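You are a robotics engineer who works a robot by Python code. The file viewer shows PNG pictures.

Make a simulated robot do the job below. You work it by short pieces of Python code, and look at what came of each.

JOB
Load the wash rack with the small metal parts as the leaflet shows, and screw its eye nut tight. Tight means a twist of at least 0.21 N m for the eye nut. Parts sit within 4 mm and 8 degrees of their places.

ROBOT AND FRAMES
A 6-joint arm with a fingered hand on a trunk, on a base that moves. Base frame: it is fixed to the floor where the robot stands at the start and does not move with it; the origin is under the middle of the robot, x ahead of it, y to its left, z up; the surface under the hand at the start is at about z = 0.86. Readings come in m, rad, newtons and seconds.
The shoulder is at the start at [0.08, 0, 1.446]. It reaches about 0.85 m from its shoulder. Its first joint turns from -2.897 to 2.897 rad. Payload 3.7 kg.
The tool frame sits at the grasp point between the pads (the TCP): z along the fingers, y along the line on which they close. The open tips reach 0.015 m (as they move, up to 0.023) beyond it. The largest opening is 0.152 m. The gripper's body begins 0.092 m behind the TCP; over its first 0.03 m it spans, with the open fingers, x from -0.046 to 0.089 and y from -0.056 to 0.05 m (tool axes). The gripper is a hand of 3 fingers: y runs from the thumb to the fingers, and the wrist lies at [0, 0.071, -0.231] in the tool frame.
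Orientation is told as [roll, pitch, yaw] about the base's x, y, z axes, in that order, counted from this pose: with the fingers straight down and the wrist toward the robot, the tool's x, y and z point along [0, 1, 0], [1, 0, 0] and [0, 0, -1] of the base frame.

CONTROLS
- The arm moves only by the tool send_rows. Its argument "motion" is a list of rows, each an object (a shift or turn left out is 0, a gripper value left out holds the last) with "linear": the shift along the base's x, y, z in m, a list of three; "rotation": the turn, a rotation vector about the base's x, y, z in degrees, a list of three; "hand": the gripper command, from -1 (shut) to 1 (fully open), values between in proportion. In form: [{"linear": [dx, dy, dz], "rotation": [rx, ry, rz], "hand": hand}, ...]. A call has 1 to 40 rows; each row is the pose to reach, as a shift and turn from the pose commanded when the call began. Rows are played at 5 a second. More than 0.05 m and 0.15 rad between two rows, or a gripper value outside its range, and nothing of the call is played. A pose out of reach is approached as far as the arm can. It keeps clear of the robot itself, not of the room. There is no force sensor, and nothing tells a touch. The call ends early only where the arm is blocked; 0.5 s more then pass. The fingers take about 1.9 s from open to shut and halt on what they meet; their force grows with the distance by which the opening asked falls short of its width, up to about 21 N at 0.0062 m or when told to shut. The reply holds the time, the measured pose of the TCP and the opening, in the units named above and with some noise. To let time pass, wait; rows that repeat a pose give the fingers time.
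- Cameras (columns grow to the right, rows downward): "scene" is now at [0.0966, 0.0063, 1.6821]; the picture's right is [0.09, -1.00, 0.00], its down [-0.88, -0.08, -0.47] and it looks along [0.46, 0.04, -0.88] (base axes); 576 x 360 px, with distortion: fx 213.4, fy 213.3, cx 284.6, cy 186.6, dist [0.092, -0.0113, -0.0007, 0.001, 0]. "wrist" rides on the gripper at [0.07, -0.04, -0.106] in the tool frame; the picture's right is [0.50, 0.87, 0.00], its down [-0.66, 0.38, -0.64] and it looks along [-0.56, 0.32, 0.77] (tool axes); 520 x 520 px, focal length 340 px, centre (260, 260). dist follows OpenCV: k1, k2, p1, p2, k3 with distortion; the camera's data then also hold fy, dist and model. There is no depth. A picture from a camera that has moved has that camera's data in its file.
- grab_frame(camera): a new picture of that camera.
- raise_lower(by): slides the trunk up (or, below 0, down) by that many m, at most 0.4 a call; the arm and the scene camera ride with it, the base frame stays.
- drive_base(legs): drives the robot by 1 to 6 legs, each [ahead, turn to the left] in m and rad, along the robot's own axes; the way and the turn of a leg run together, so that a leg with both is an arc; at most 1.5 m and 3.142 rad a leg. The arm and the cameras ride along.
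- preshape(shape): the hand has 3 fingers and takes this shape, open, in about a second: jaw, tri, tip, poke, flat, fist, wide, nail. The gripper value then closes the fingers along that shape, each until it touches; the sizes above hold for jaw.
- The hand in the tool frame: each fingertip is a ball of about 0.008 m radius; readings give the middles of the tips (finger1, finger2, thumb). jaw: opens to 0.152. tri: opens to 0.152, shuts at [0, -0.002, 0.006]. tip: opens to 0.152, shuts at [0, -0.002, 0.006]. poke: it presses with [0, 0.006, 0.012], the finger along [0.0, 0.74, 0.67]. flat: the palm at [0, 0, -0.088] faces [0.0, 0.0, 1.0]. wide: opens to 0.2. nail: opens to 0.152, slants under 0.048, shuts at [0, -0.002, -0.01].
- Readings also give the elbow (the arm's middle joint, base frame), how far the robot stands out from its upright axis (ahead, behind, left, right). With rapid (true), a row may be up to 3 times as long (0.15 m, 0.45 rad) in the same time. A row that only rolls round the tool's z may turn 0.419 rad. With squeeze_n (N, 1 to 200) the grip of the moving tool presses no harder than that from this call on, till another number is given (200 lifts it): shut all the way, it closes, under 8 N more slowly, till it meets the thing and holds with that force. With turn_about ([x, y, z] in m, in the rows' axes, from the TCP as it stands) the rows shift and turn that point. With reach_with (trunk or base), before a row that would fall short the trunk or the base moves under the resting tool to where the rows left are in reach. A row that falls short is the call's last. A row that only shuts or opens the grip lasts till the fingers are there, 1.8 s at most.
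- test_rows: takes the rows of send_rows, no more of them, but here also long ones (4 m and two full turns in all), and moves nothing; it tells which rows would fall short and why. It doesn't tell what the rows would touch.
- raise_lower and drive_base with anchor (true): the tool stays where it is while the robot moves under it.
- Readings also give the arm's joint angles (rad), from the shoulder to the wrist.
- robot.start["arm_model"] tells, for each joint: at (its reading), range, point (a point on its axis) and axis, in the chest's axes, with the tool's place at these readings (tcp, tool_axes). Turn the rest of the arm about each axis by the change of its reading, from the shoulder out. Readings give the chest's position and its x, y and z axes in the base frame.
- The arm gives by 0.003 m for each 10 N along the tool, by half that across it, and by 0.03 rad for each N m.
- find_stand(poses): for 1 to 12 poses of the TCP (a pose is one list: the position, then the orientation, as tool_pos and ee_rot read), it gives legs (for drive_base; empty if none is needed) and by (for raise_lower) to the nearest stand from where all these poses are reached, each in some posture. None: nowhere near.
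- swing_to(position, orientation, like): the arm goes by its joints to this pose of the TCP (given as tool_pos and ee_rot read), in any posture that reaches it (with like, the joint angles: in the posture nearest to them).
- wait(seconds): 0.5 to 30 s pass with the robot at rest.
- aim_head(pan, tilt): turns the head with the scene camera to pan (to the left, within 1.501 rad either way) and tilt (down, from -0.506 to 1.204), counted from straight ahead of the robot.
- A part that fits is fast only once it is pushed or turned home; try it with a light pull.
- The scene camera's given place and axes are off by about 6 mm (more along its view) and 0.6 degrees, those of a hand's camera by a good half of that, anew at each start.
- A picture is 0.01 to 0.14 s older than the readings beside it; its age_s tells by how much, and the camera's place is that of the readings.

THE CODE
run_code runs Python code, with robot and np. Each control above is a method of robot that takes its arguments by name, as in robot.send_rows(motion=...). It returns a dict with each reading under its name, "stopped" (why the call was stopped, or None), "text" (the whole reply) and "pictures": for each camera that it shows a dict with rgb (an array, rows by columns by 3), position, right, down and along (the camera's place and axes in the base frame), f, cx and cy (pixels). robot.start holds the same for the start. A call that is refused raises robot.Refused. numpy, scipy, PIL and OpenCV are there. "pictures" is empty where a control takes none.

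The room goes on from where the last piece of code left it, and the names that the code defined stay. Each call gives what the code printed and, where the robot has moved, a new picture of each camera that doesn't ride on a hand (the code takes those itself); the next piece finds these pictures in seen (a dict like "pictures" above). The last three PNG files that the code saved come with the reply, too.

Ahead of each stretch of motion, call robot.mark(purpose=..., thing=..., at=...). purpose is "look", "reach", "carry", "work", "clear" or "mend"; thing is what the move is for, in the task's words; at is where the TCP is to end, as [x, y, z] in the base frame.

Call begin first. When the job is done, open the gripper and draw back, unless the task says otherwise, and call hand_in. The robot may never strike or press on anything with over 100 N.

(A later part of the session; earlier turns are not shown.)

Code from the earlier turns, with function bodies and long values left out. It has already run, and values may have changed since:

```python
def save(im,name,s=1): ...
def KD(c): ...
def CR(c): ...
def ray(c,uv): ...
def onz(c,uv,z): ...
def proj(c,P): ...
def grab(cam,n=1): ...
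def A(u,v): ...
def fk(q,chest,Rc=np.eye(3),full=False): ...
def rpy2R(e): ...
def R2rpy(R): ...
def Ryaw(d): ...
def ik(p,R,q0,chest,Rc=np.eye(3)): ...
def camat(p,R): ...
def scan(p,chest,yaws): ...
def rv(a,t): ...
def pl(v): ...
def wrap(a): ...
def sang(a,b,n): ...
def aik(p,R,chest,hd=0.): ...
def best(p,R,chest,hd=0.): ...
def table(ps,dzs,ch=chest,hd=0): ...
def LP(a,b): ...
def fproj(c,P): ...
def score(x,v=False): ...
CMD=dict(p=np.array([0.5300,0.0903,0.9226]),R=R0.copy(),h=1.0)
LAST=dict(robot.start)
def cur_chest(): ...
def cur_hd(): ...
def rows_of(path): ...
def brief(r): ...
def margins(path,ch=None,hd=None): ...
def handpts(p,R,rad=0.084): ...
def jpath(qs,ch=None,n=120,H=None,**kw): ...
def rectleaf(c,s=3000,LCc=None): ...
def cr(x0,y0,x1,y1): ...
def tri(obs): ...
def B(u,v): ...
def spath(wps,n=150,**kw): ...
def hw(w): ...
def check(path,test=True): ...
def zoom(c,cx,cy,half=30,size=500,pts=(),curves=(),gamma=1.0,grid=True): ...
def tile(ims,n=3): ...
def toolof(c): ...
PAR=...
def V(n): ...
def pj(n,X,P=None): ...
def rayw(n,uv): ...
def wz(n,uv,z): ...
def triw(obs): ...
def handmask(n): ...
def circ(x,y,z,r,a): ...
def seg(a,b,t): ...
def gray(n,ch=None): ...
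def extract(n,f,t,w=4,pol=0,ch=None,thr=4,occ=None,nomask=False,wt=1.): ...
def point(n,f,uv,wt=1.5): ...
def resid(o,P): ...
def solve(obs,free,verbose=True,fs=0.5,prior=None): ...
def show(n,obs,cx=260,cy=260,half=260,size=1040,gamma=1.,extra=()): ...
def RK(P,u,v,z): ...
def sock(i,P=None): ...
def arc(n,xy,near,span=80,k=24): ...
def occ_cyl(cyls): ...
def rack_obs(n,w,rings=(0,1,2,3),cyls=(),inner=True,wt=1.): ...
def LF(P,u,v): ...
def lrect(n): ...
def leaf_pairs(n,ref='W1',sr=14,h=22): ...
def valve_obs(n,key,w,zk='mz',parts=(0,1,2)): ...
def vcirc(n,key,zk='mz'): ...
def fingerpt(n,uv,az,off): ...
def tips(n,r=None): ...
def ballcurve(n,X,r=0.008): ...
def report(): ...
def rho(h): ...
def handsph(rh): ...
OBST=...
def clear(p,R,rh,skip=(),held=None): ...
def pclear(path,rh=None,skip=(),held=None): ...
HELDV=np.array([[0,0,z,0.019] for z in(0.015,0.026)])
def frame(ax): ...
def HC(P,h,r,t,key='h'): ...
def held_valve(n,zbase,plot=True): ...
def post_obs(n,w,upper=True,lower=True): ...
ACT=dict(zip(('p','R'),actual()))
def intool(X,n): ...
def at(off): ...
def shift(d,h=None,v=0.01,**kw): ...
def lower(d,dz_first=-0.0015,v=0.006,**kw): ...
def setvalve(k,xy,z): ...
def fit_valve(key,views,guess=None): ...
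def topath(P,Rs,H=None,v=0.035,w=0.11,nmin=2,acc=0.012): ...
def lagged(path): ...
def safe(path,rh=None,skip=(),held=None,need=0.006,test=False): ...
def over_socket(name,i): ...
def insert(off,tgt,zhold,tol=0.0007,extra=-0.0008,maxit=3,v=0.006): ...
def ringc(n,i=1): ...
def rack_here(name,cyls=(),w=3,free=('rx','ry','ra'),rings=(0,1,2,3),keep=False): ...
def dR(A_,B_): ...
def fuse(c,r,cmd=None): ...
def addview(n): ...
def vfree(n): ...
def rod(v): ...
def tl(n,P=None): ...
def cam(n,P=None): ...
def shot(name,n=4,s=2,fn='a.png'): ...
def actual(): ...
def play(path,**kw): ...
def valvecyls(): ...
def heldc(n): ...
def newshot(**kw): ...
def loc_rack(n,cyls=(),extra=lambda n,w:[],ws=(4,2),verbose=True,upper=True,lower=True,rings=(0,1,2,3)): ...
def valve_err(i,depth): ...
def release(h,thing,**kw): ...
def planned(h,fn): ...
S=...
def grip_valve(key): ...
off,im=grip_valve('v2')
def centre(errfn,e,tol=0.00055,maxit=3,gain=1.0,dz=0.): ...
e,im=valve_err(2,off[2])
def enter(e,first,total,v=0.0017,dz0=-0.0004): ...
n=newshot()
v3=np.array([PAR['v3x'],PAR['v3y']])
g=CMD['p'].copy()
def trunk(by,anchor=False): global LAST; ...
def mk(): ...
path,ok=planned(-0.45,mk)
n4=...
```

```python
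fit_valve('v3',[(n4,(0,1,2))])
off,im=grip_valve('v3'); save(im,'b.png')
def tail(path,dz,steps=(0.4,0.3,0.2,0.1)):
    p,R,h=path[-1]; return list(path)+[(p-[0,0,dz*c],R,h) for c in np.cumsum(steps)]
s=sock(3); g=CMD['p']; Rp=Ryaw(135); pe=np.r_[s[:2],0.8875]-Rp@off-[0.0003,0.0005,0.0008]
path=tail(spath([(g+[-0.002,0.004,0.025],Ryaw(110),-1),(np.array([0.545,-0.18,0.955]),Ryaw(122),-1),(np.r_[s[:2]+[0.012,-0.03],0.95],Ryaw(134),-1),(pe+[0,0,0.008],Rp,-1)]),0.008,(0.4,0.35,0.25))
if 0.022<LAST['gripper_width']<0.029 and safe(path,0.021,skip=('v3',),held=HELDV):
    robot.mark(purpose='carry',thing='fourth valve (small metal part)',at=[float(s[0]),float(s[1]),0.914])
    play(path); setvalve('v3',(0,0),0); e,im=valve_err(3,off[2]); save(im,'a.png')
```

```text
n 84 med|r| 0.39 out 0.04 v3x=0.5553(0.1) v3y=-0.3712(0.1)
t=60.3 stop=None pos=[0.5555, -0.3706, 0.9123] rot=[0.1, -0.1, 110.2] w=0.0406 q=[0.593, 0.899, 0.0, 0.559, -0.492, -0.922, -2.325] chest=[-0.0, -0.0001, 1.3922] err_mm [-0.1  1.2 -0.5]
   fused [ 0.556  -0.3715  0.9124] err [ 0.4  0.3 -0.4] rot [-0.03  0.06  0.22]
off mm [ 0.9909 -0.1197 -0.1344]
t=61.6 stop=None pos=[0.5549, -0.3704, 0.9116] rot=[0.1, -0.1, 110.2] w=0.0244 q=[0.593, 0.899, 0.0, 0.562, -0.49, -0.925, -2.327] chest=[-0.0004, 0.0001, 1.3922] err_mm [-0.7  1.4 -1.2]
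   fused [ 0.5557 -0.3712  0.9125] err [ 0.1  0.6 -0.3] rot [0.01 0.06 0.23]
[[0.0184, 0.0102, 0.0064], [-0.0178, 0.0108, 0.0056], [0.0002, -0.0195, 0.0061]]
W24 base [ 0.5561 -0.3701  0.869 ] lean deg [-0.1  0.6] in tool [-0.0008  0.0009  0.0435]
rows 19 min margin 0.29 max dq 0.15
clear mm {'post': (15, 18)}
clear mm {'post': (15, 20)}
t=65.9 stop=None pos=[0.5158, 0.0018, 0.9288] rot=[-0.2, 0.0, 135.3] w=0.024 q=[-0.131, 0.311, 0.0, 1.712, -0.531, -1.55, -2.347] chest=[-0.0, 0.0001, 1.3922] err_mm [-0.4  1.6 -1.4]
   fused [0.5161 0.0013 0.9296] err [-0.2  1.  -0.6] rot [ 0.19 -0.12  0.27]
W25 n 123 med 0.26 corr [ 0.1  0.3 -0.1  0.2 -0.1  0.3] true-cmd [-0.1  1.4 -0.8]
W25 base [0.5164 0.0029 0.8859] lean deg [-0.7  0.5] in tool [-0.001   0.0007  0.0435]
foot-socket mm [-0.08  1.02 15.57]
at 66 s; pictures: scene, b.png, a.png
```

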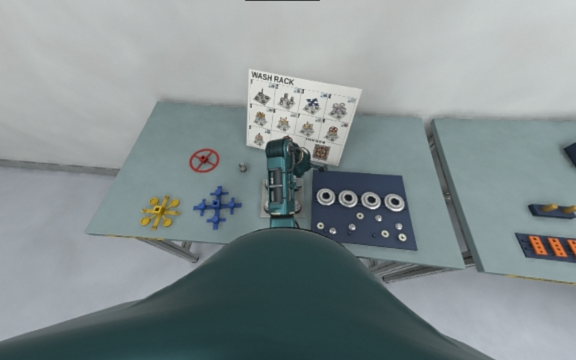

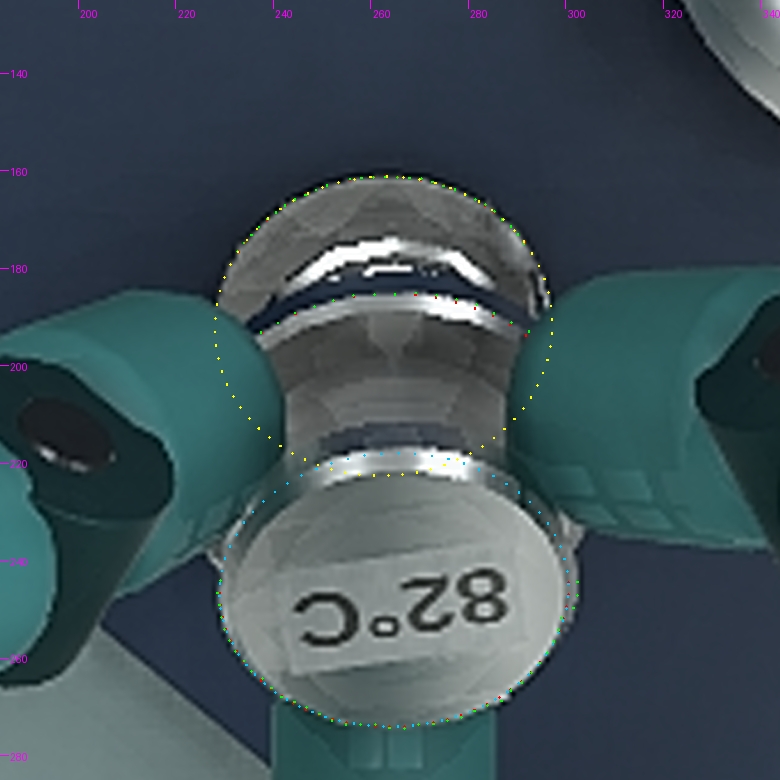

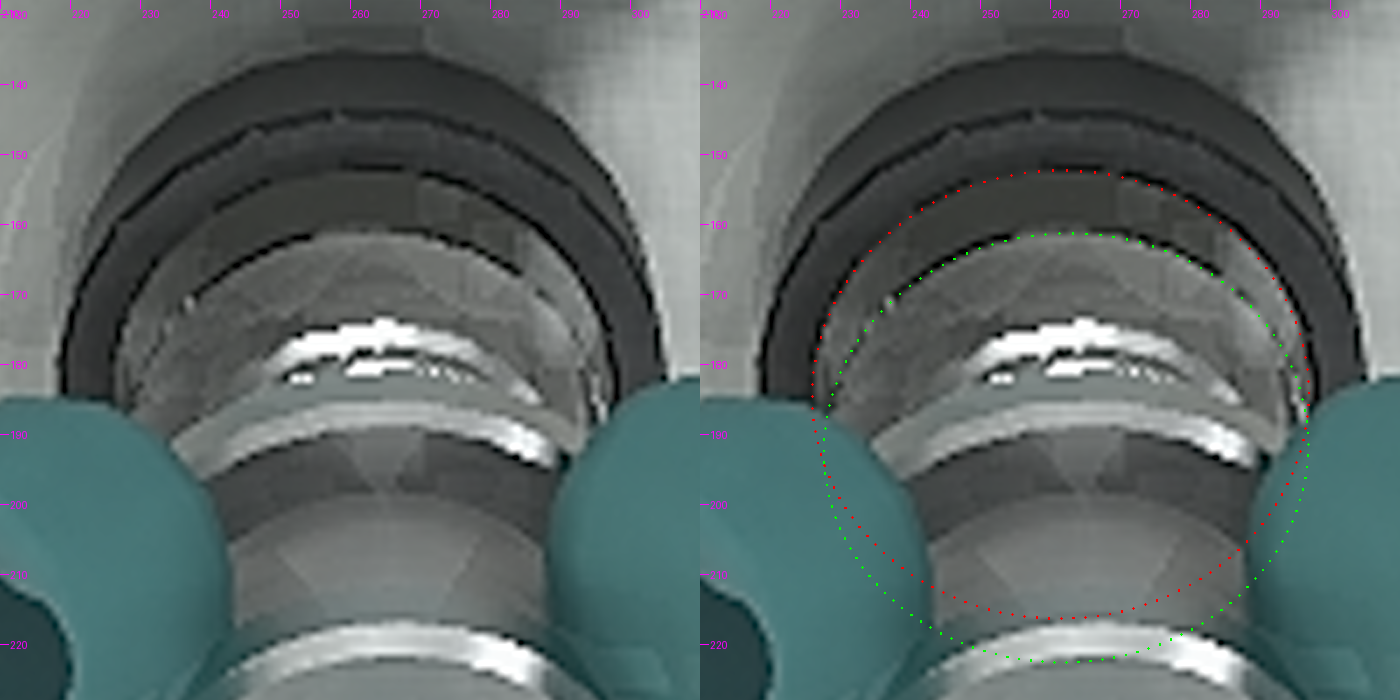

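```python
shift(np.array([0,-0.0006,-0.0025])); e,im=valve_err(3,off[2]); save(im,'a.png')
if np.linalg.norm(e[:2])<0.001:
    ok=enter(e*0.7,0.006,e[2]-0.0003); n=newshot(); save(zoom(V(n),262,205,80,780),'b.png')
```

```text
t=66.6 stop=None pos=[0.5167, 0.0012, 0.9263] rot=[-0.2, 0.0, 135.3] w=0.024 q=[-0.131, 0.309, 0.0, 1.703, -0.531, -1.539, -2.344] chest=[-0.0, -0.0, 1.3922] err_mm [ 0.5  1.6 -1.4]
   fused [0.5166 0.001  0.9268] err [ 0.3  1.3 -0.9] rot [ 0.17 -0.12  0.35]
W26 n 120 med 0.33 corr [-0.3  0.1 -0.6 -0.  -0.   0.2] true-cmd [ 0.1  1.4 -1.5]
W26 base [0.5163 0.0025 0.8827] lean deg [-0.2  0.2] in tool [-0.0009  0.001   0.0435]
foot-socket mm [-0.22  0.56 12.37]
t=68.1 stop=None pos=[0.5171, 0.0009, 0.9212] rot=[-0.2, 0.0, 135.3] w=0.0239 q=[-0.127, 0.307, 0.0, 1.682, -0.529, -1.518, -2.334] chest=[-0.0, -0.0, 1.3922] err_mm [ 0.7  1.7 -0.5]
   fused [0.5172 0.0004 0.9213] err [ 0.9  1.2 -0.4] rot [ 0.21 -0.13  0.3 ]
went 5.5 of 6.0
t=68.7 stop=None pos=[0.5161, 0.0001, 0.9144] rot=[-0.2, 0.0, 135.3] w=0.0239 q=[-0.127, 0.298, 0.0, 1.672, -0.531, -1.503, -2.325] chest=[0.0001, -0.0, 1.3922] err_mm [-0.3  0.9 -0.7]
   fused [ 0.5158 -0.0005  0.9146] err [-0.6  0.3 -0.5] rot [ 0.16 -0.13  0.29]
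went 12.2 of 12.1
at 69 s; pictures: scene, a.png, b.png
```

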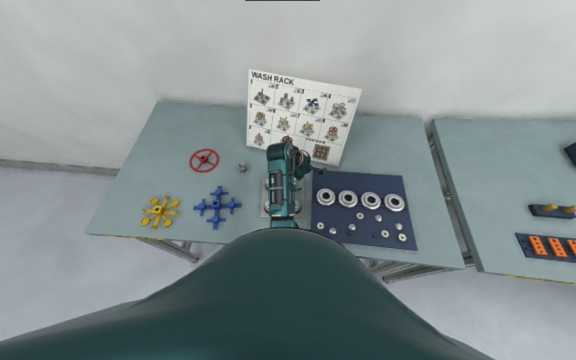

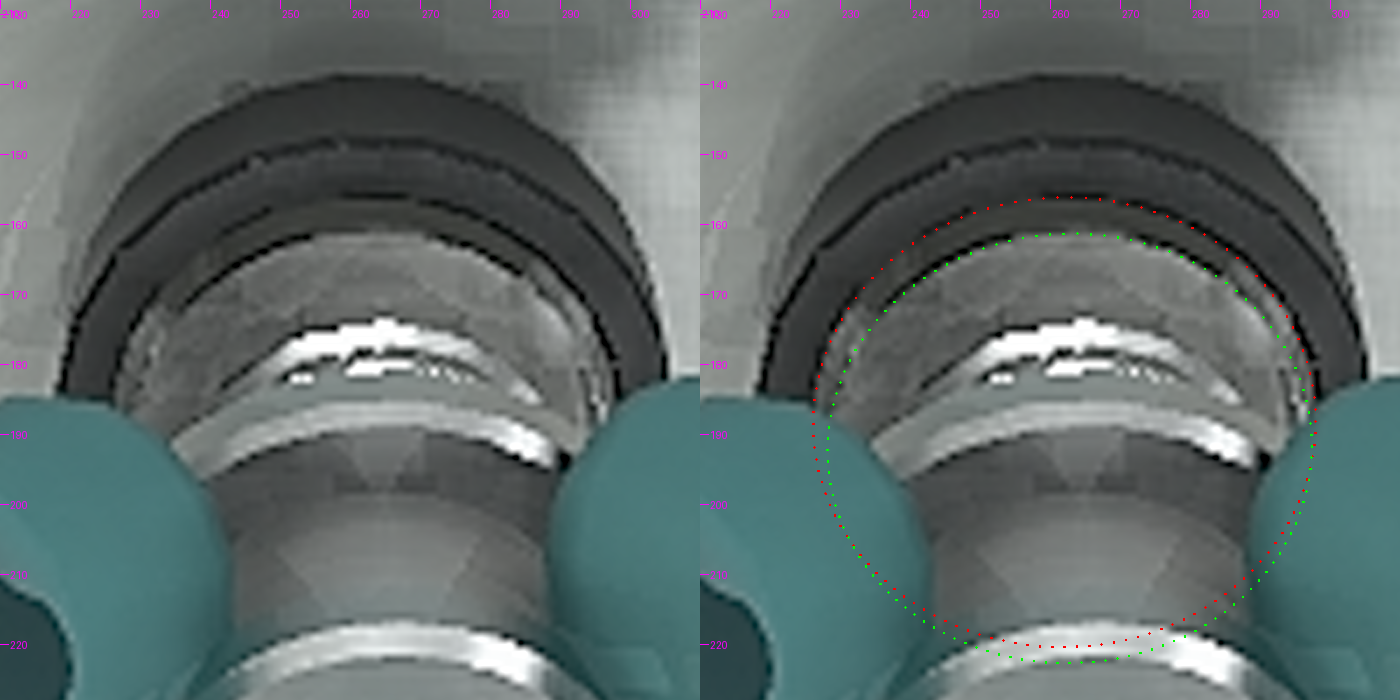

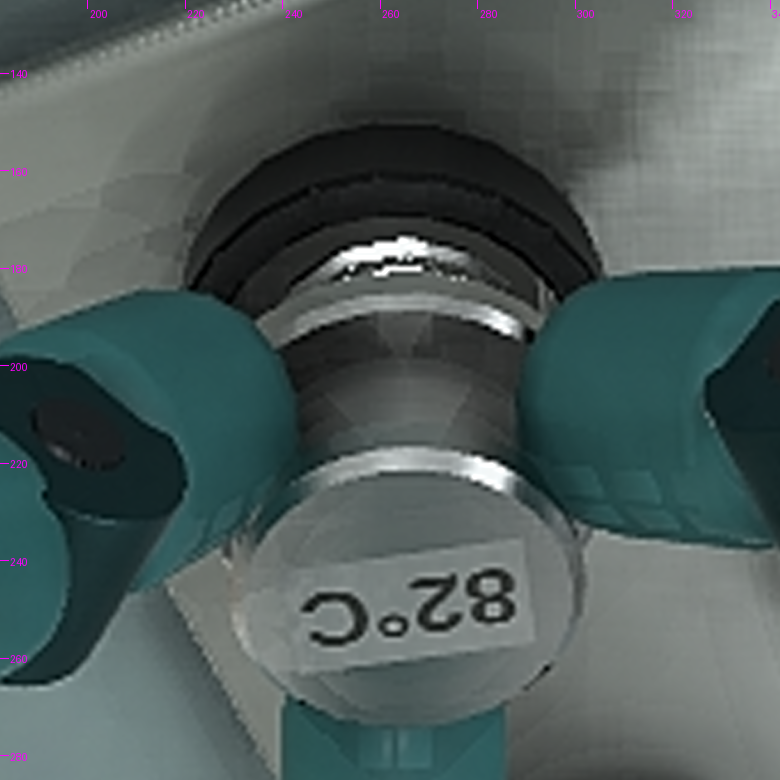

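```python
setvalve('v3',sock(3),PAR['pz'])
save(tile([zoom(V('W9'),195,358,75,750,gamma=.7),zoom(V('W5'),365,340,70,750,gamma=.7),zoom(V('W9'),165,450,45,750,gamma=.7),zoom(V('W5'),205,375,75,750,gamma=.8)],2),'a.png')
S4=grab('scene',12); save(zoom(S4,190,190,60,1200),'b.png')
```

```text
at 69 s; pictures: a.png, b.png
```

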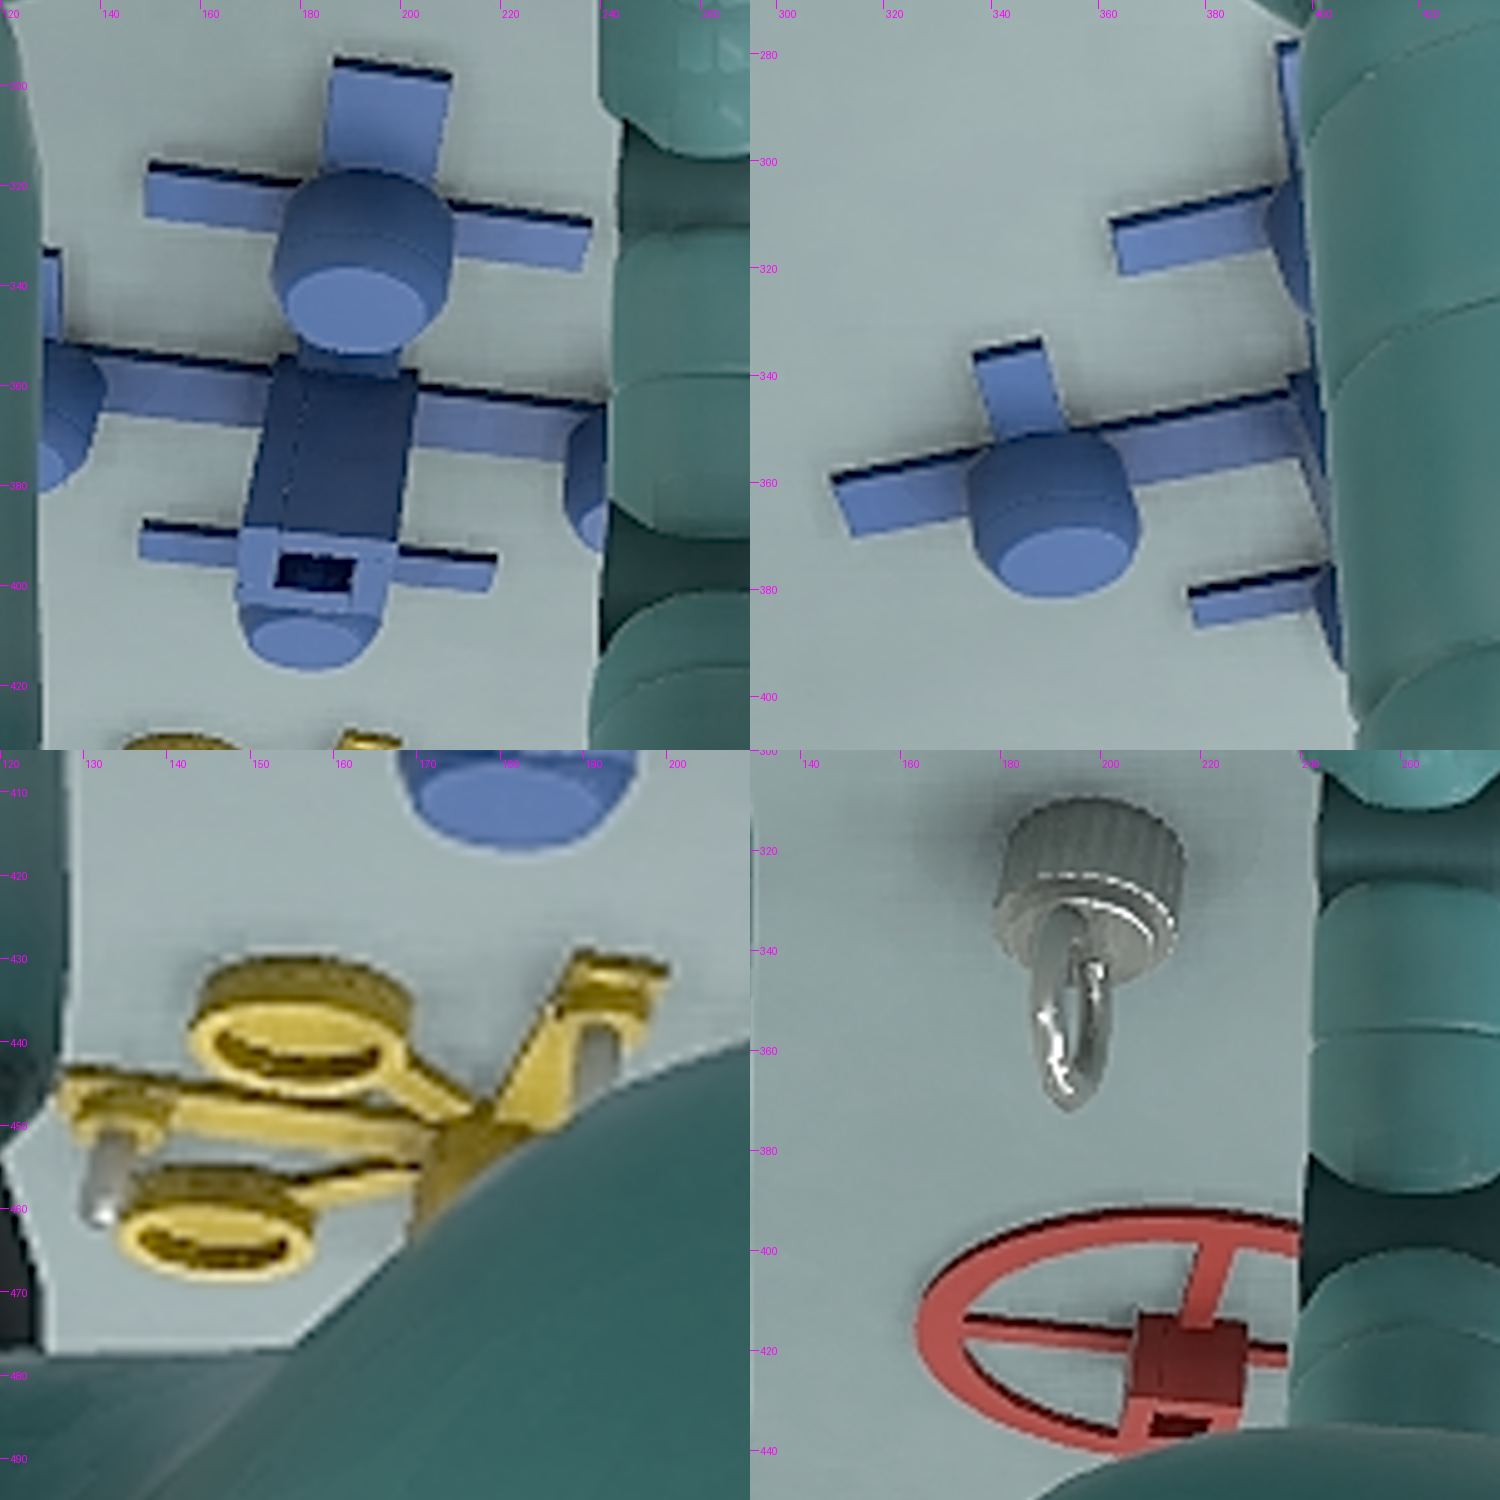

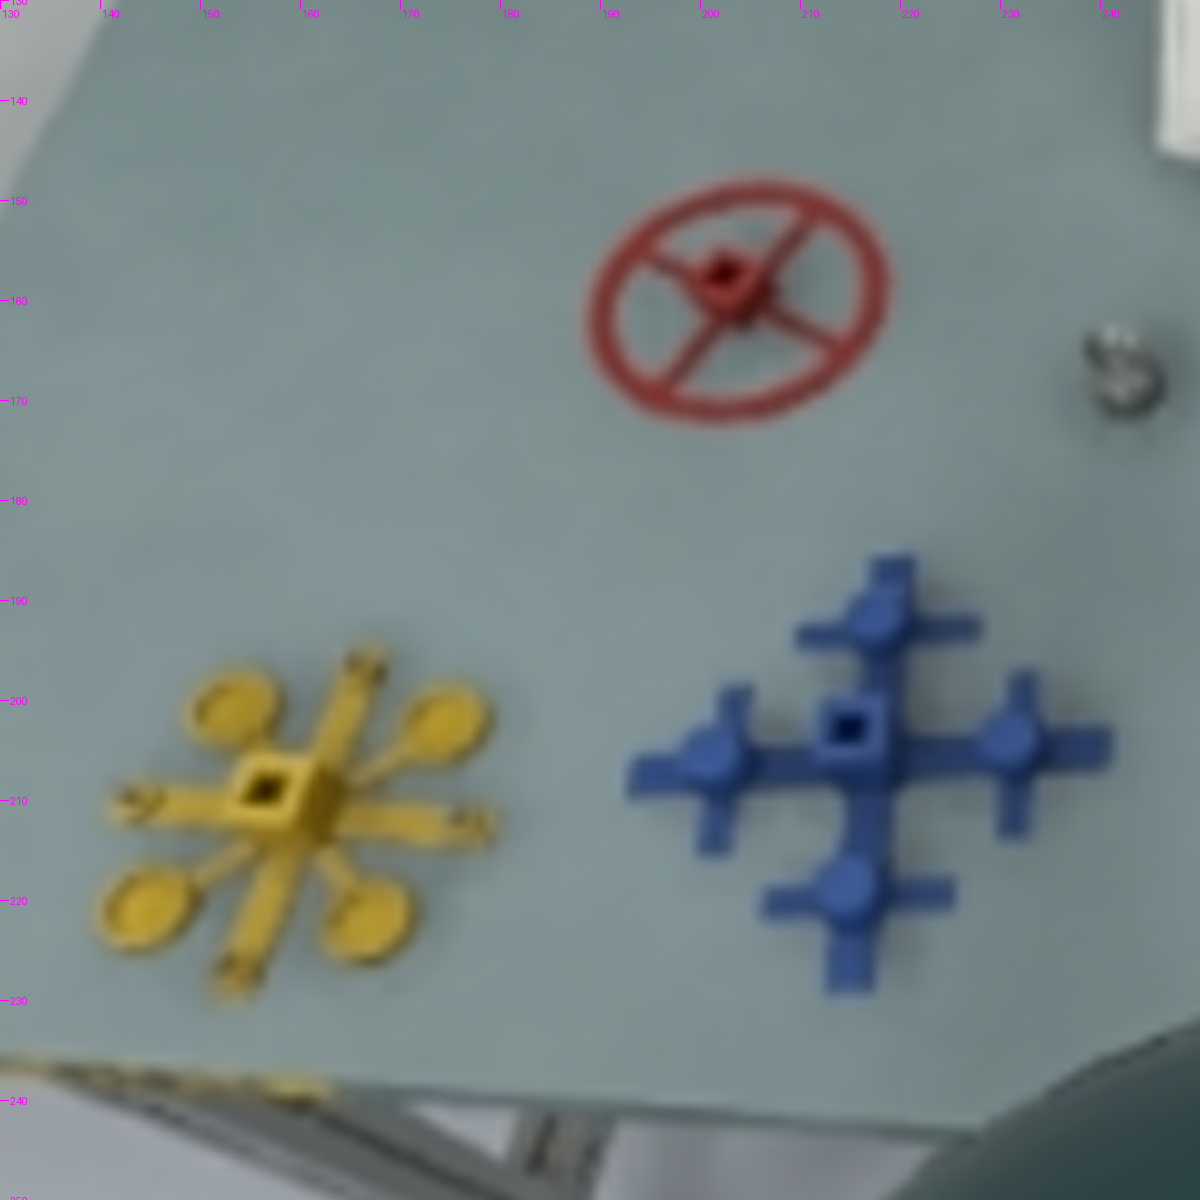

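```python
def PF(P,k,L):
    "local points of part k -> base frame"
    c,s=np.cos(P[k+'t']),np.sin(P[k+'t']); R=rod(np.array([P[k+'a'],P[k+'b'],0.]))@np.array([[c,-s,0],[s,c,0],[0,0,1]])
    return np.asarray(L,float)@R.T+[P[k+'x'],P[k+'y'],P[k+'z']]
def q90(i,ang=0.):
    a=i*np.pi/2+ang; c,s=np.cos(a),np.sin(a); return np.array([[c,-s,0],[s,c,0],[0,0,1]])
def edge_obs(n,k,ends,zlo,zhi,nrm,Q,w,ch,occ,num=8,pol=1,mode='sil',thr=4,wt=1.,nomask=False):
    "ends(P)->((u,v),(u,v)); nrm: outward normal (local 2D)"
    a,b=ends(PAR); mid=PF(PAR,k,np.array([[(a[0]+b[0])/2,(a[1]+b[1])/2,zhi(PAR)]])@Q.T)[0]
    nw=PF(PAR,k,np.array([[nrm[0],nrm[1],0]])@Q.T)[0]-PF(PAR,k,[[0,0,0]])[0]
    facing=(cam(n)[0]-mid)@nw>0; z=zlo if (facing and mode=='sil') else zhi
    def f(P,t):
        a,b=ends(P); return PF(P,k,seg([a[0],a[1],z(P)],[b[0],b[1],z(P)],t)@Q.T)
    uv=pj(n,f(PAR,np.array([.5,.51]))); T=uv[1]-uv[0]; N=np.array([-T[1],T[0]]); X=f(PAR,np.array([.5]))[0]
    sg=np.sign(N@(pj(n,X+1e-3*nw)-pj(n,X)))
    return extract(n,f,np.linspace(.08,.92,num),w,pol*sg,ch=ch,occ=occ,thr=thr,wt=wt,nomask=nomask)
def circ_obs(n,k,cen,r,z,Q,w,ch,occ,near,span=75,num=14,pol=1,thr=4,wt=1.,nomask=False):
    "pol=+1: the channel is higher outside"
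    f=lambda P,t:PF(P,k,circ(cen(P)[0],cen(P)[1],z(P),r(P),t)@Q.T)
    c=PF(PAR,k,np.array([[*cen(PAR),z(PAR)]])@Q.T)[0]; t=arc(n,c[:2],near,span,num)-PAR[k+'t']-np.arctan2(Q[1,0],Q[0,0])
    return extract(n,f,t,w,pol,ch=ch,occ=occ,thr=thr,wt=wt,nomask=nomask)
K_=lambda key:(lambda P:P[key]); Z0=lambda P:0.
NOTBLUE=(1,0.5,-1.5)
def hub_obs(n,k,w,hole=True,occ=None,ch=None,chs=None,nomask=False,sides=range(4)):
    O=[]; hwk,hh,ho=k+'hw',k+'hh',k+'ho'
    for i in sides:
        O.append(edge_obs(n,k,lambda P:((P[hwk],-P[hwk]),(P[hwk],P[hwk])),Z0,K_(hh),(1,0),q90(i),min(w,3),ch,occ,8,0,'top',nomask=nomask))
        if hole: O.append(edge_obs(n,k,lambda P:((P[ho],-P[ho]),(P[ho],P[ho])),Z0,K_(hh),(1,0),q90(i),min(w,3),ch,occ,6,1,'top',nomask=nomask))
    return O
def blue_obs(n,w,k='B',hub=True,cyls=(),bosses=True):
    O=[]; c0=PF(PAR,k,[[0,0,0]])[0]
    bs=[PF(PAR,k,np.array([[PAR['Bbr'],0,0]])@q90(i).T)[0] for i in range(4)]
    hc=[(c0[0],c0[1],0.019,c0[2],c0[2]+PAR['Bhh']+0.002)]+list(cyls)
    oc=occ_cyl(hc+[(b[0],b[1],0.0145,b[2],b[2]+PAR['Bbh']+0.001) for b in bs]); oc1=occ_cyl(hc)
    for i in range(4):
        Q=q90(i); E=lambda ends,nrm,num=6:O.append(edge_obs(n,k,ends,Z0,K_('Bat'),nrm,Q,w,NOTBLUE,oc,num))
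        for s in(1,-1):
            E(lambda P,s=s:((0.016,s*P['Baw']),(0.042,s*P['Baw'])),(0,s))
            E(lambda P,s=s:((0.073,s*P['Baw']),(P['BaL'],s*P['Baw'])),(0,s),4)
            E(lambda P,s=s:((P['Bbr']-P['Bcw'],s*P['BcL']),(P['Bbr']+P['Bcw'],s*P['BcL'])),(0,s),3)
            for u in(1,-1): E(lambda P,s=s,u=u:((P['Bbr']+u*P['Bcw'],s*0.016),(P['Bbr']+u*P['Bcw'],s*P['BcL'])),(u,0),5)
        E(lambda P:((P['BaL'],-P['Baw']),(P['BaL'],P['Baw'])),(1,0),5)
        if bosses:
            O.append(circ_obs(n,k,lambda P:(P['Bbr'],0),K_('Bbt'),K_('Bbh'),Q,min(w,3),None,oc1,1,80,10,-1))
            O.append(circ_obs(n,k,lambda P:(P['Bbr'],0),K_('Bbt'),K_('Bbh'),Q,min(w,3),None,oc1,0,35,5,0))
    if hub: O+=hub_obs(n,k,w)
    return O
PAR['tz']=0.865
a1=wz('W9',(198,297),0.868); a2=wz('W9',(194,325),0.868); l=wz('W9',(149.5,321),0.868); r_=wz('W9',(237,333),0.868); f_=wz('W9',(183,394),0.868); print(a1,l,r_,f_,np.linalg.norm(l-r_))
c=((l+r_)/2+f_)/2; d=(l+r_)/2-f_; print(c,np.degrees(np.arctan2(d[1],d[0])),np.linalg.norm(d)/2)
o,dd=rayw('W9',(183,397.5)); t=((c-o)[:2]@dd[:2])/(dd[:2]@dd[:2]); print('hub top',o+t*dd)
PAR.update(Bx=c[0],By=c[1],Bz=0.865,Bt=np.arctan2(d[1],d[0])+np.pi/2,Ba=0.,Bb=0.,Bat=0.003,Baw=0.008,BaL=np.linalg.norm(a1-c),Bbr=np.linalg.norm(d)/2,Bcw=0.005,BcL=np.linalg.norm(l-r_)/2,Bbh=0.02,Bbt=0.009,Bhw=0.0125,Bho=0.0065,Bhh=(o+t*dd)[2]-0.865)
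BD=['Bat','Baw','BaL','Bbr','Bcw','BcL','Bbh','Bbt','Bhw','Bho','Bhh']
for w in(6,4,3,2):
    BO=blue_obs('W9',w)+blue_obs('W5',w,hub=False)+blue_obs('W13',w)
    solve(BO,['Bx','By','Bz','Bt']+BD,fs=max(.5,w/4),prior=dict(Bat=(0.003,0.0005)))
save(tile([show('W9',BO,195,358,75,750),show('W5',BO,365,340,70,750)],2),'a.png')
```

```text
[0.4203 0.1972 0.868 ] [0.4489 0.2366 0.868 ] [0.3802 0.2273 0.868 ] [0.3998 0.3378 0.868 ] 0.0693530055172162
[0.4072 0.2849 0.868 ] -82.0330258405311 0.05342590406932396
hub top [0.4066 0.2848 0.8991]
n 397 med|r| 0.14 out 0.01 Bx=0.4052(0.1) By=0.2947(0.8) Bz=0.8623(0.5) Bt=0.1495(1.1) Bat=0.0006(0.2) Baw=0.0089(0.1) BaL=0.0918(0.3) Bbr=0.0561(0.2) Bcw=0.0057(0.1) BcL=0.0359(0.1) Bbh=0.0177(0.2) Bbt=0.0109(0.1) Bhw=0.0130(0.1) Bho=0.0065(0.1) Bhh=0.0316(0.2)
n 410 med|r| 0.12 out 0.0 Bx=0.4052(0.1) By=0.2949(0.8) Bz=0.8623(0.5) Bt=0.1490(1.1) Bat=0.0006(0.2) Baw=0.0089(0.1) BaL=0.0919(0.3) Bbr=0.0561(0.2) Bcw=0.0057(0.1) BcL=0.0359(0.1) Bbh=0.0177(0.2) Bbt=0.0109(0.1) Bhw=0.0130(0.1) Bho=0.0065(0.1) Bhh=0.0316(0.2)
n 410 med|r| 0.13 out 0.0 Bx=0.4052(0.1) By=0.2949(0.8) Bz=0.8622(0.5) Bt=0.1490(1.2) Bat=0.0006(0.2) Baw=0.0089(0.1) BaL=0.0919(0.3) Bbr=0.0561(0.2) Bcw=0.0057(0.1) BcL=0.0359(0.1) Bbh=0.0177(0.2) Bbt=0.0109(0.1) Bhw=0.0130(0.1) Bho=0.0065(0.1) Bhh=0.0316(0.2)
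n 413 med|r| 0.13 out 0.0 Bx=0.4052(0.2) By=0.2950(0.9) Bz=0.8622(0.6) Bt=0.1491(1.2) Bat=0.0006(0.2) Baw=0.0089(0.1) BaL=0.0919(0.3) Bbr=0.0561(0.2) Bcw=0.0057(0.1) BcL=0.0359(0.1) Bbh=0.0177(0.2) Bbt=0.0109(0.1) Bhw=0.0130(0.1) Bho=0.0065(0.1) Bhh=0.0316(0.2)
at 69 s; pictures: a.png
```

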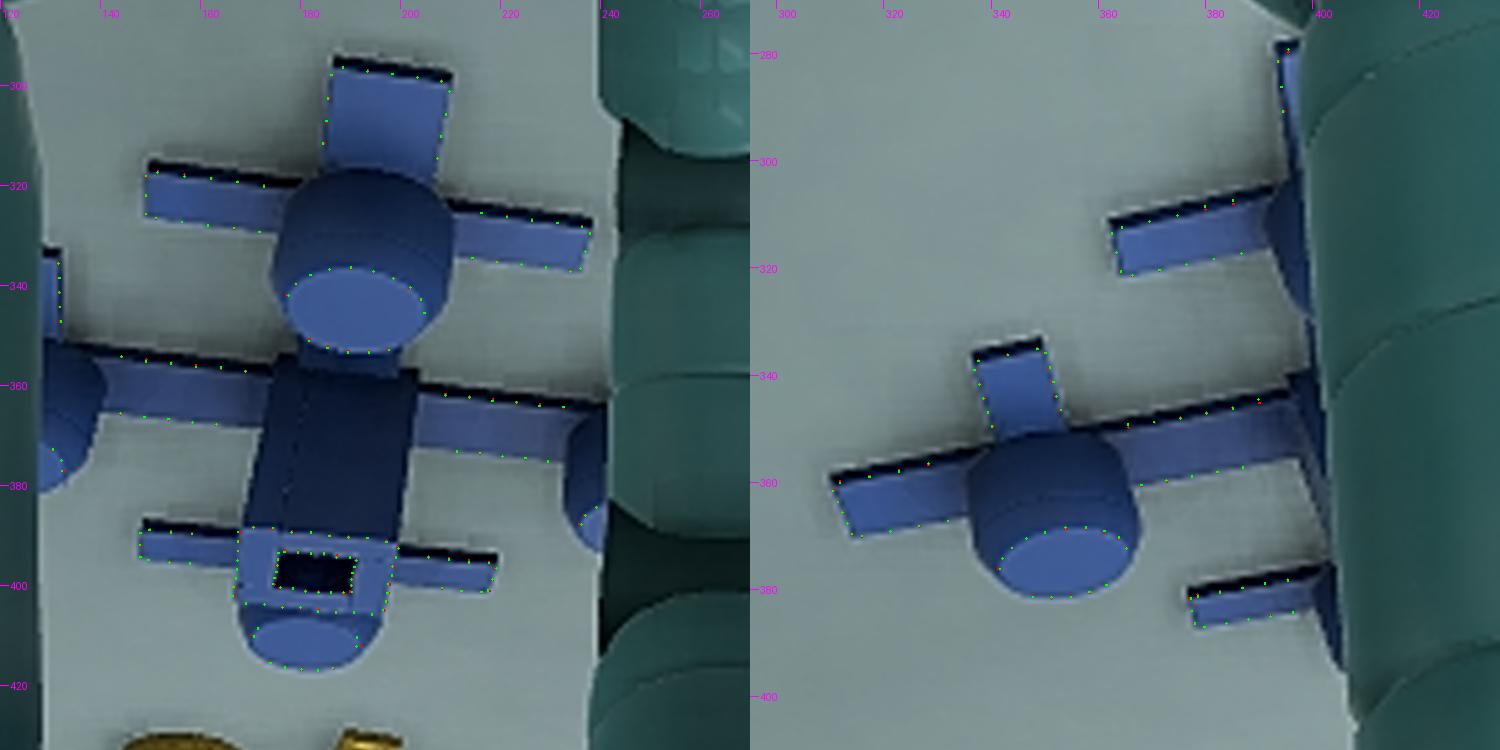

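```python
def Z8(u,v): return (240+(u+.5)/8-.5,165+(v+.5)/8-.5)
rg=onz(S,[Z8(434,216),Z8(437,386)],0.877); c0=onz(S,[Z8(343,300)],0.877); print(rg,sock(3),sock(2),c0)
cS=np.r_[(rg.mean(0)-(sock(3)+sock(2))/2)[:2]+[PAR['rx'],PAR['ry']],0]
for v in(172,182):
    d=ray(S,[Z8(338,v)])[0]; o=S['position']; t=((cS-o)[:2]@d[:2])/(d[:2]@d[:2]); print(o+t*d)
save(tile([zoom(V('W5'),470,210,50,750,gamma=.8),zoom(V('W9'),45,225,50,750,gamma=.8)],2),'a.png')
_eo=edge_obs
def edge_obs(n,k,ends,zlo,zhi,nrm,Q,w,ch,occ,num=8,pol=1,mode='top',**kw): return _eo(n,k,ends,zlo,zhi,nrm,Q,w,ch,occ,num,pol,mode,**kw)
PAR.update(Bat=0.003,Bz=0.86,Bhh=0.0338,Bbh=0.02,tz=0.86)
for w in(3,2):
    BO=blue_obs('W9',w)+blue_obs('W5',w,hub=False)+blue_obs('W13',w)
    solve(BO,['Bx','By','Bz','Bt']+BD[1:])
for dz in(0,0.087): print(dz,[(y,round(float(best((PAR['Bx'],PAR['By'],0.892),Ryaw(y),cur_chest()+[0,0,dz])[1]),2)) for y in(128.5,158.5,188.5)],[(y,round(float(best((PAR['rx'],PAR['ry'],1.07),Ryaw(y),cur_chest()+[0,0,dz])[1]),2)) for y in(125,155)])
print(LAST['trunk travel left (down, up)'])
```

```text
[[ 0.4994  0.0048  0.877 ]
 [ 0.4049 -0.0036  0.877 ]] [0.5165 0.0019 0.8704] [ 0.4206 -0.0065  0.8704] [0.447  0.0478 0.877 ]
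[0.4479 0.0488 1.0155]
[0.4479 0.049  1.0059]
n 408 med|r| 0.11 out 0.0 Bx=0.4053(0.1) By=0.2945(0.8) Bz=0.8598(0.5) Bt=0.1491(1.2) Baw=0.0090(0.1) BaL=0.0920(0.3) Bbr=0.0560(0.2) Bcw=0.0060(0.1) BcL=0.0359(0.1) Bbh=0.0204(0.1) Bbt=0.0109(0.1) Bhw=0.0130(0.1) Bho=0.0065(0.1) Bhh=0.0343(0.1)
n 412 med|r| 0.11 out 0.0 Bx=0.4053(0.1) By=0.2945(0.8) Bz=0.8598(0.5) Bt=0.1491(1.2) Baw=0.0090(0.1) BaL=0.0920(0.3) Bbr=0.0560(0.2) Bcw=0.0060(0.1) BcL=0.0359(0.1) Bbh=0.0204(0.1) Bbt=0.0109(0.1) Bhw=0.0130(0.1) Bho=0.0065(0.1) Bhh=0.0343(0.1)
0 [(128.5, 0.14), (158.5, 0.41), (188.5, 0.53)] [(125, -0.12), (155, 0.02)]
0.087 [(128.5, 0.41), (158.5, 0.67), (188.5, 0.68)] [(125, 0.1), (155, 0.31)]
[-0.752, 0.088]
at 69 s; pictures: a.png
```

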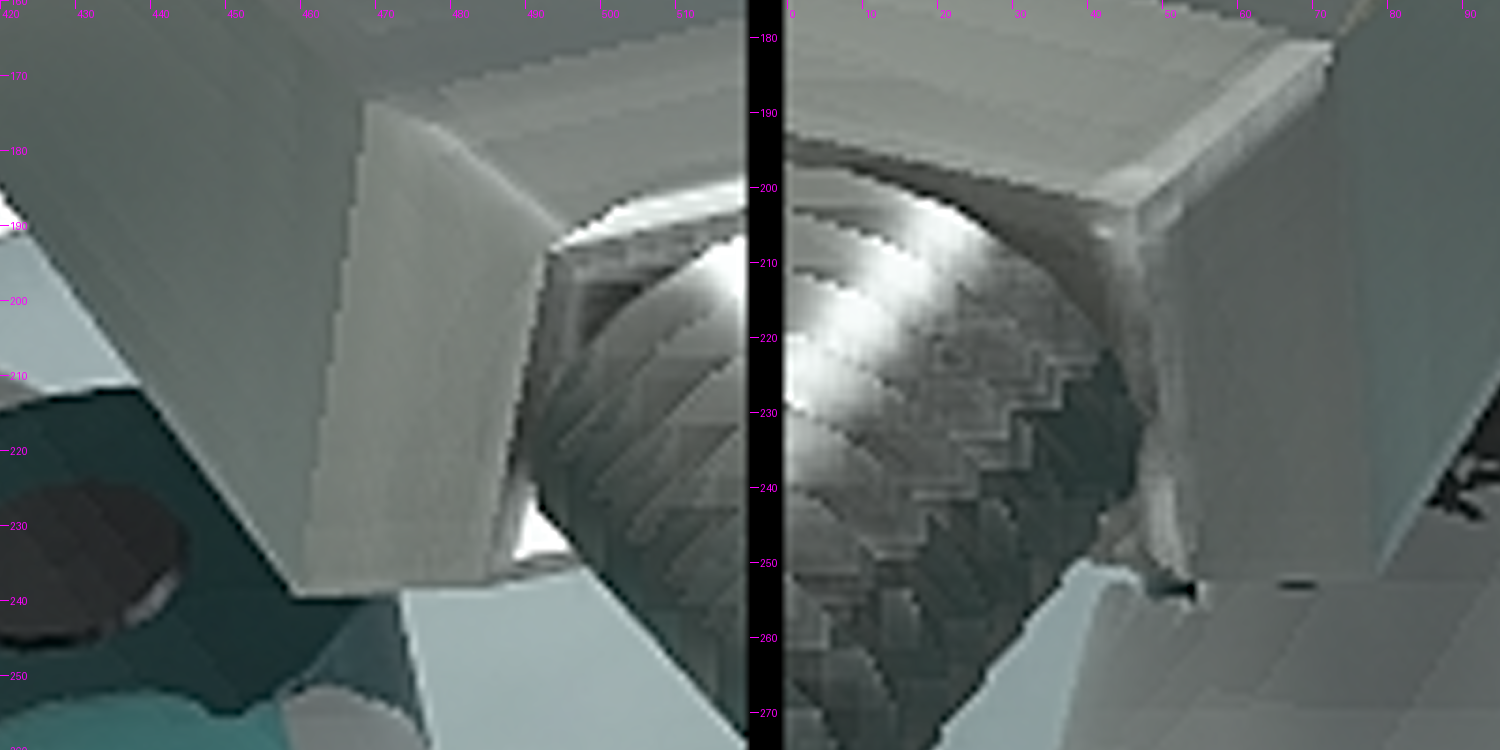

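```python
print(min(clear(CMD['p']+[0,0,z],CMD['R'],0.029)['post'] for z in np.arange(0,0.09,0.01)))
release(-0.45,'fourth valve (small metal part)')
robot.mark(purpose='reach',thing='blue tier of the wash rack',at=[PAR['Bx'],PAR['By'],0.891])
trunk(0.085); nA=newshot(fn='b.png')
OBST['nut']=[(0.592,0.222,0.016,0.86,0.905)]
yb=np.degrees(PAR['Bt'])+150
path=spath([(np.array([0.53,0.06,1.005]),Ryaw(141),-0.45),(np.array([0.49,0.18,0.995]),Ryaw(150),-0.42),(np.array([PAR['Bx']+0.003,PAR['By']-0.006,0.95]),Ryaw(yb),-0.4),(np.array([PAR['Bx'],PAR['By'],0.925]),Ryaw(yb),-0.4)])
if safe(path):
    play(path); nB=newshot(fn='a.png')
```

```text
0.014220448836629679
t=69.9 stop=None pos=[0.5172, -0.0004, 0.9149] rot=[-0.2, 0.0, 135.3] w=0.0415 q=[-0.127, 0.298, 0.0, 1.674, -0.531, -1.504, -2.325] chest=[-0.0, -0.0, 1.3922] err_mm [ 0.8  0.4 -0.2]
   fused [ 0.5166 -0.      0.9155] err [0.3 0.7 0.4] rot [ 0.14 -0.17  0.3 ]
t=71.5 stop=None pos=[0.5154, 0.0001, 0.9996] rot=[-0.2, 0.0, 135.3] w=0.0416 q=[-0.127, 0.298, 0.0, 1.672, -0.531, -1.503, -2.325] chest=[-0.0, 0.0007, 1.4762] 
   fused [0.516  0.0001 0.9995] err [-0.4  0.9  0.4] rot [ 0.13 -0.14  0.29]
rows 14 min margin 0.45 max dq 0.08
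clear mm {'post': (5, 3)}
clear mm {'post': (3, 3)}
NOT SAFE
at 71 s; pictures: scene, b.png
```

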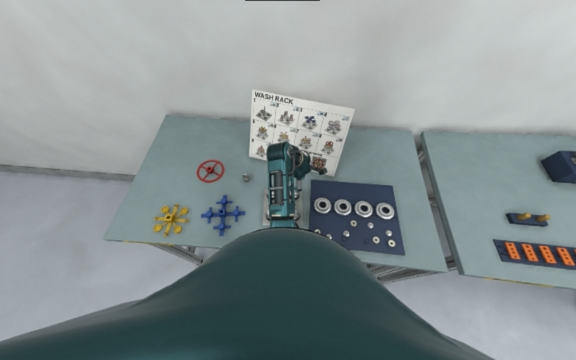

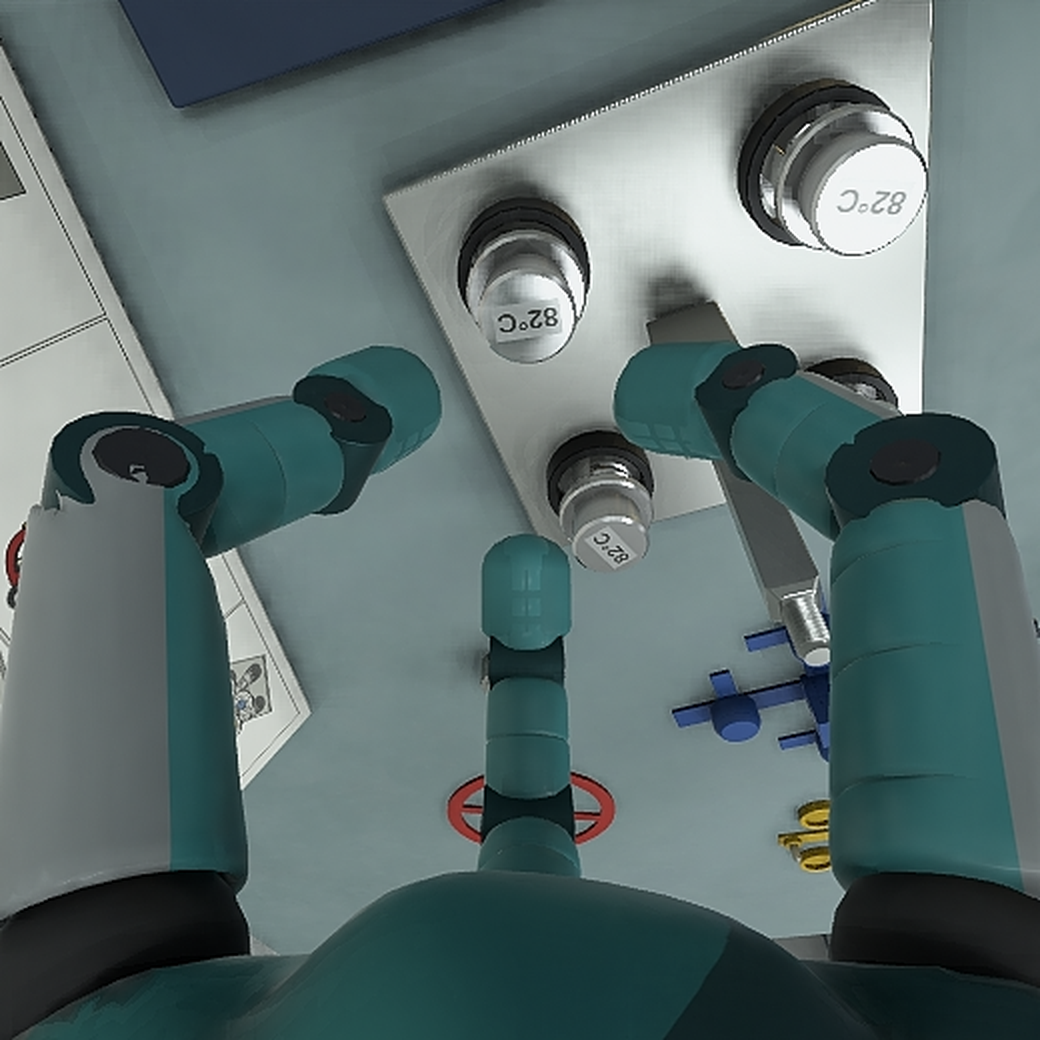

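```python
O=loc_rack(nA)
def on_axis(n,uv,xy):
    o,d=rayw(n,uv); t=((np.array(xy)-o[:2])@d[:2])/(d[:2]@d[:2]); return o+t*d
print('stud top',on_axis(nA,(408.3,328),(PAR['rx'],PAR['ry'])))
for i,uv in((3,(263.5,157)),(2,(434.5,98)),(0,(305,272))):
    PAR['tx'],PAR['ty']=sock(i)[:2]
    for w in(4,2):
        OO=valve_obs(nA,'t',w,zk='pz',parts=(0,)); solve(OO,['tx','ty'],verbose=False)
    print(i,'top vs socket mm',(np.array([PAR['tx'],PAR['ty']])-sock(i)[:2])*1e3)
save(zoom(V(nA),400,305,35,700),'b.png')
path=spath([(np.array([0.545,0.06,1.012]),Ryaw(141),-0.45),(np.array([0.50,0.18,1.0]),Ryaw(150),-0.42),(np.array([PAR['Bx']+0.003,PAR['By']-0.006,0.95]),Ryaw(yb),-0.4),(np.array([PAR['Bx'],PAR['By'],0.925]),Ryaw(yb),-0.4)])
if safe(path):
    play(path); nB=newshot(fn='a.png')
```

```text
W28 n 151 med 0.22 corr [ 0.1 -0.  -0.1 -0.  -0.3  0.3] true-cmd [-0.2  0.9  0.3]
stud top [0.4646 0.0457 1.0187]
3 top vs socket mm [-1.0458 -0.9568]
2 top vs socket mm [-1.2431 -0.7359]
0 top vs socket mm [-0.3482 -1.353 ]
rows 15 min margin 0.45 max dq 0.07
clear mm {'post': (22, 3)}
clear mm {'post': (17, 4)}
t=74.9 stop=None pos=[0.4052, 0.2947, 0.9237] rot=[-0.2, 0.0, 158.9] w=0.0447 q=[-0.89, 0.342, 0.0, 1.316, -0.665, -1.438, -1.866] chest=[-0.0002, 0.0008, 1.4762] err_mm [-0.1  0.2 -1.3]
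   fused [0.4052 0.2948 0.9241] err [-0.1  0.4 -0.9] rot [ 0.23 -0.1   0.34]
at 75 s; pictures: scene, b.png, a.png
```

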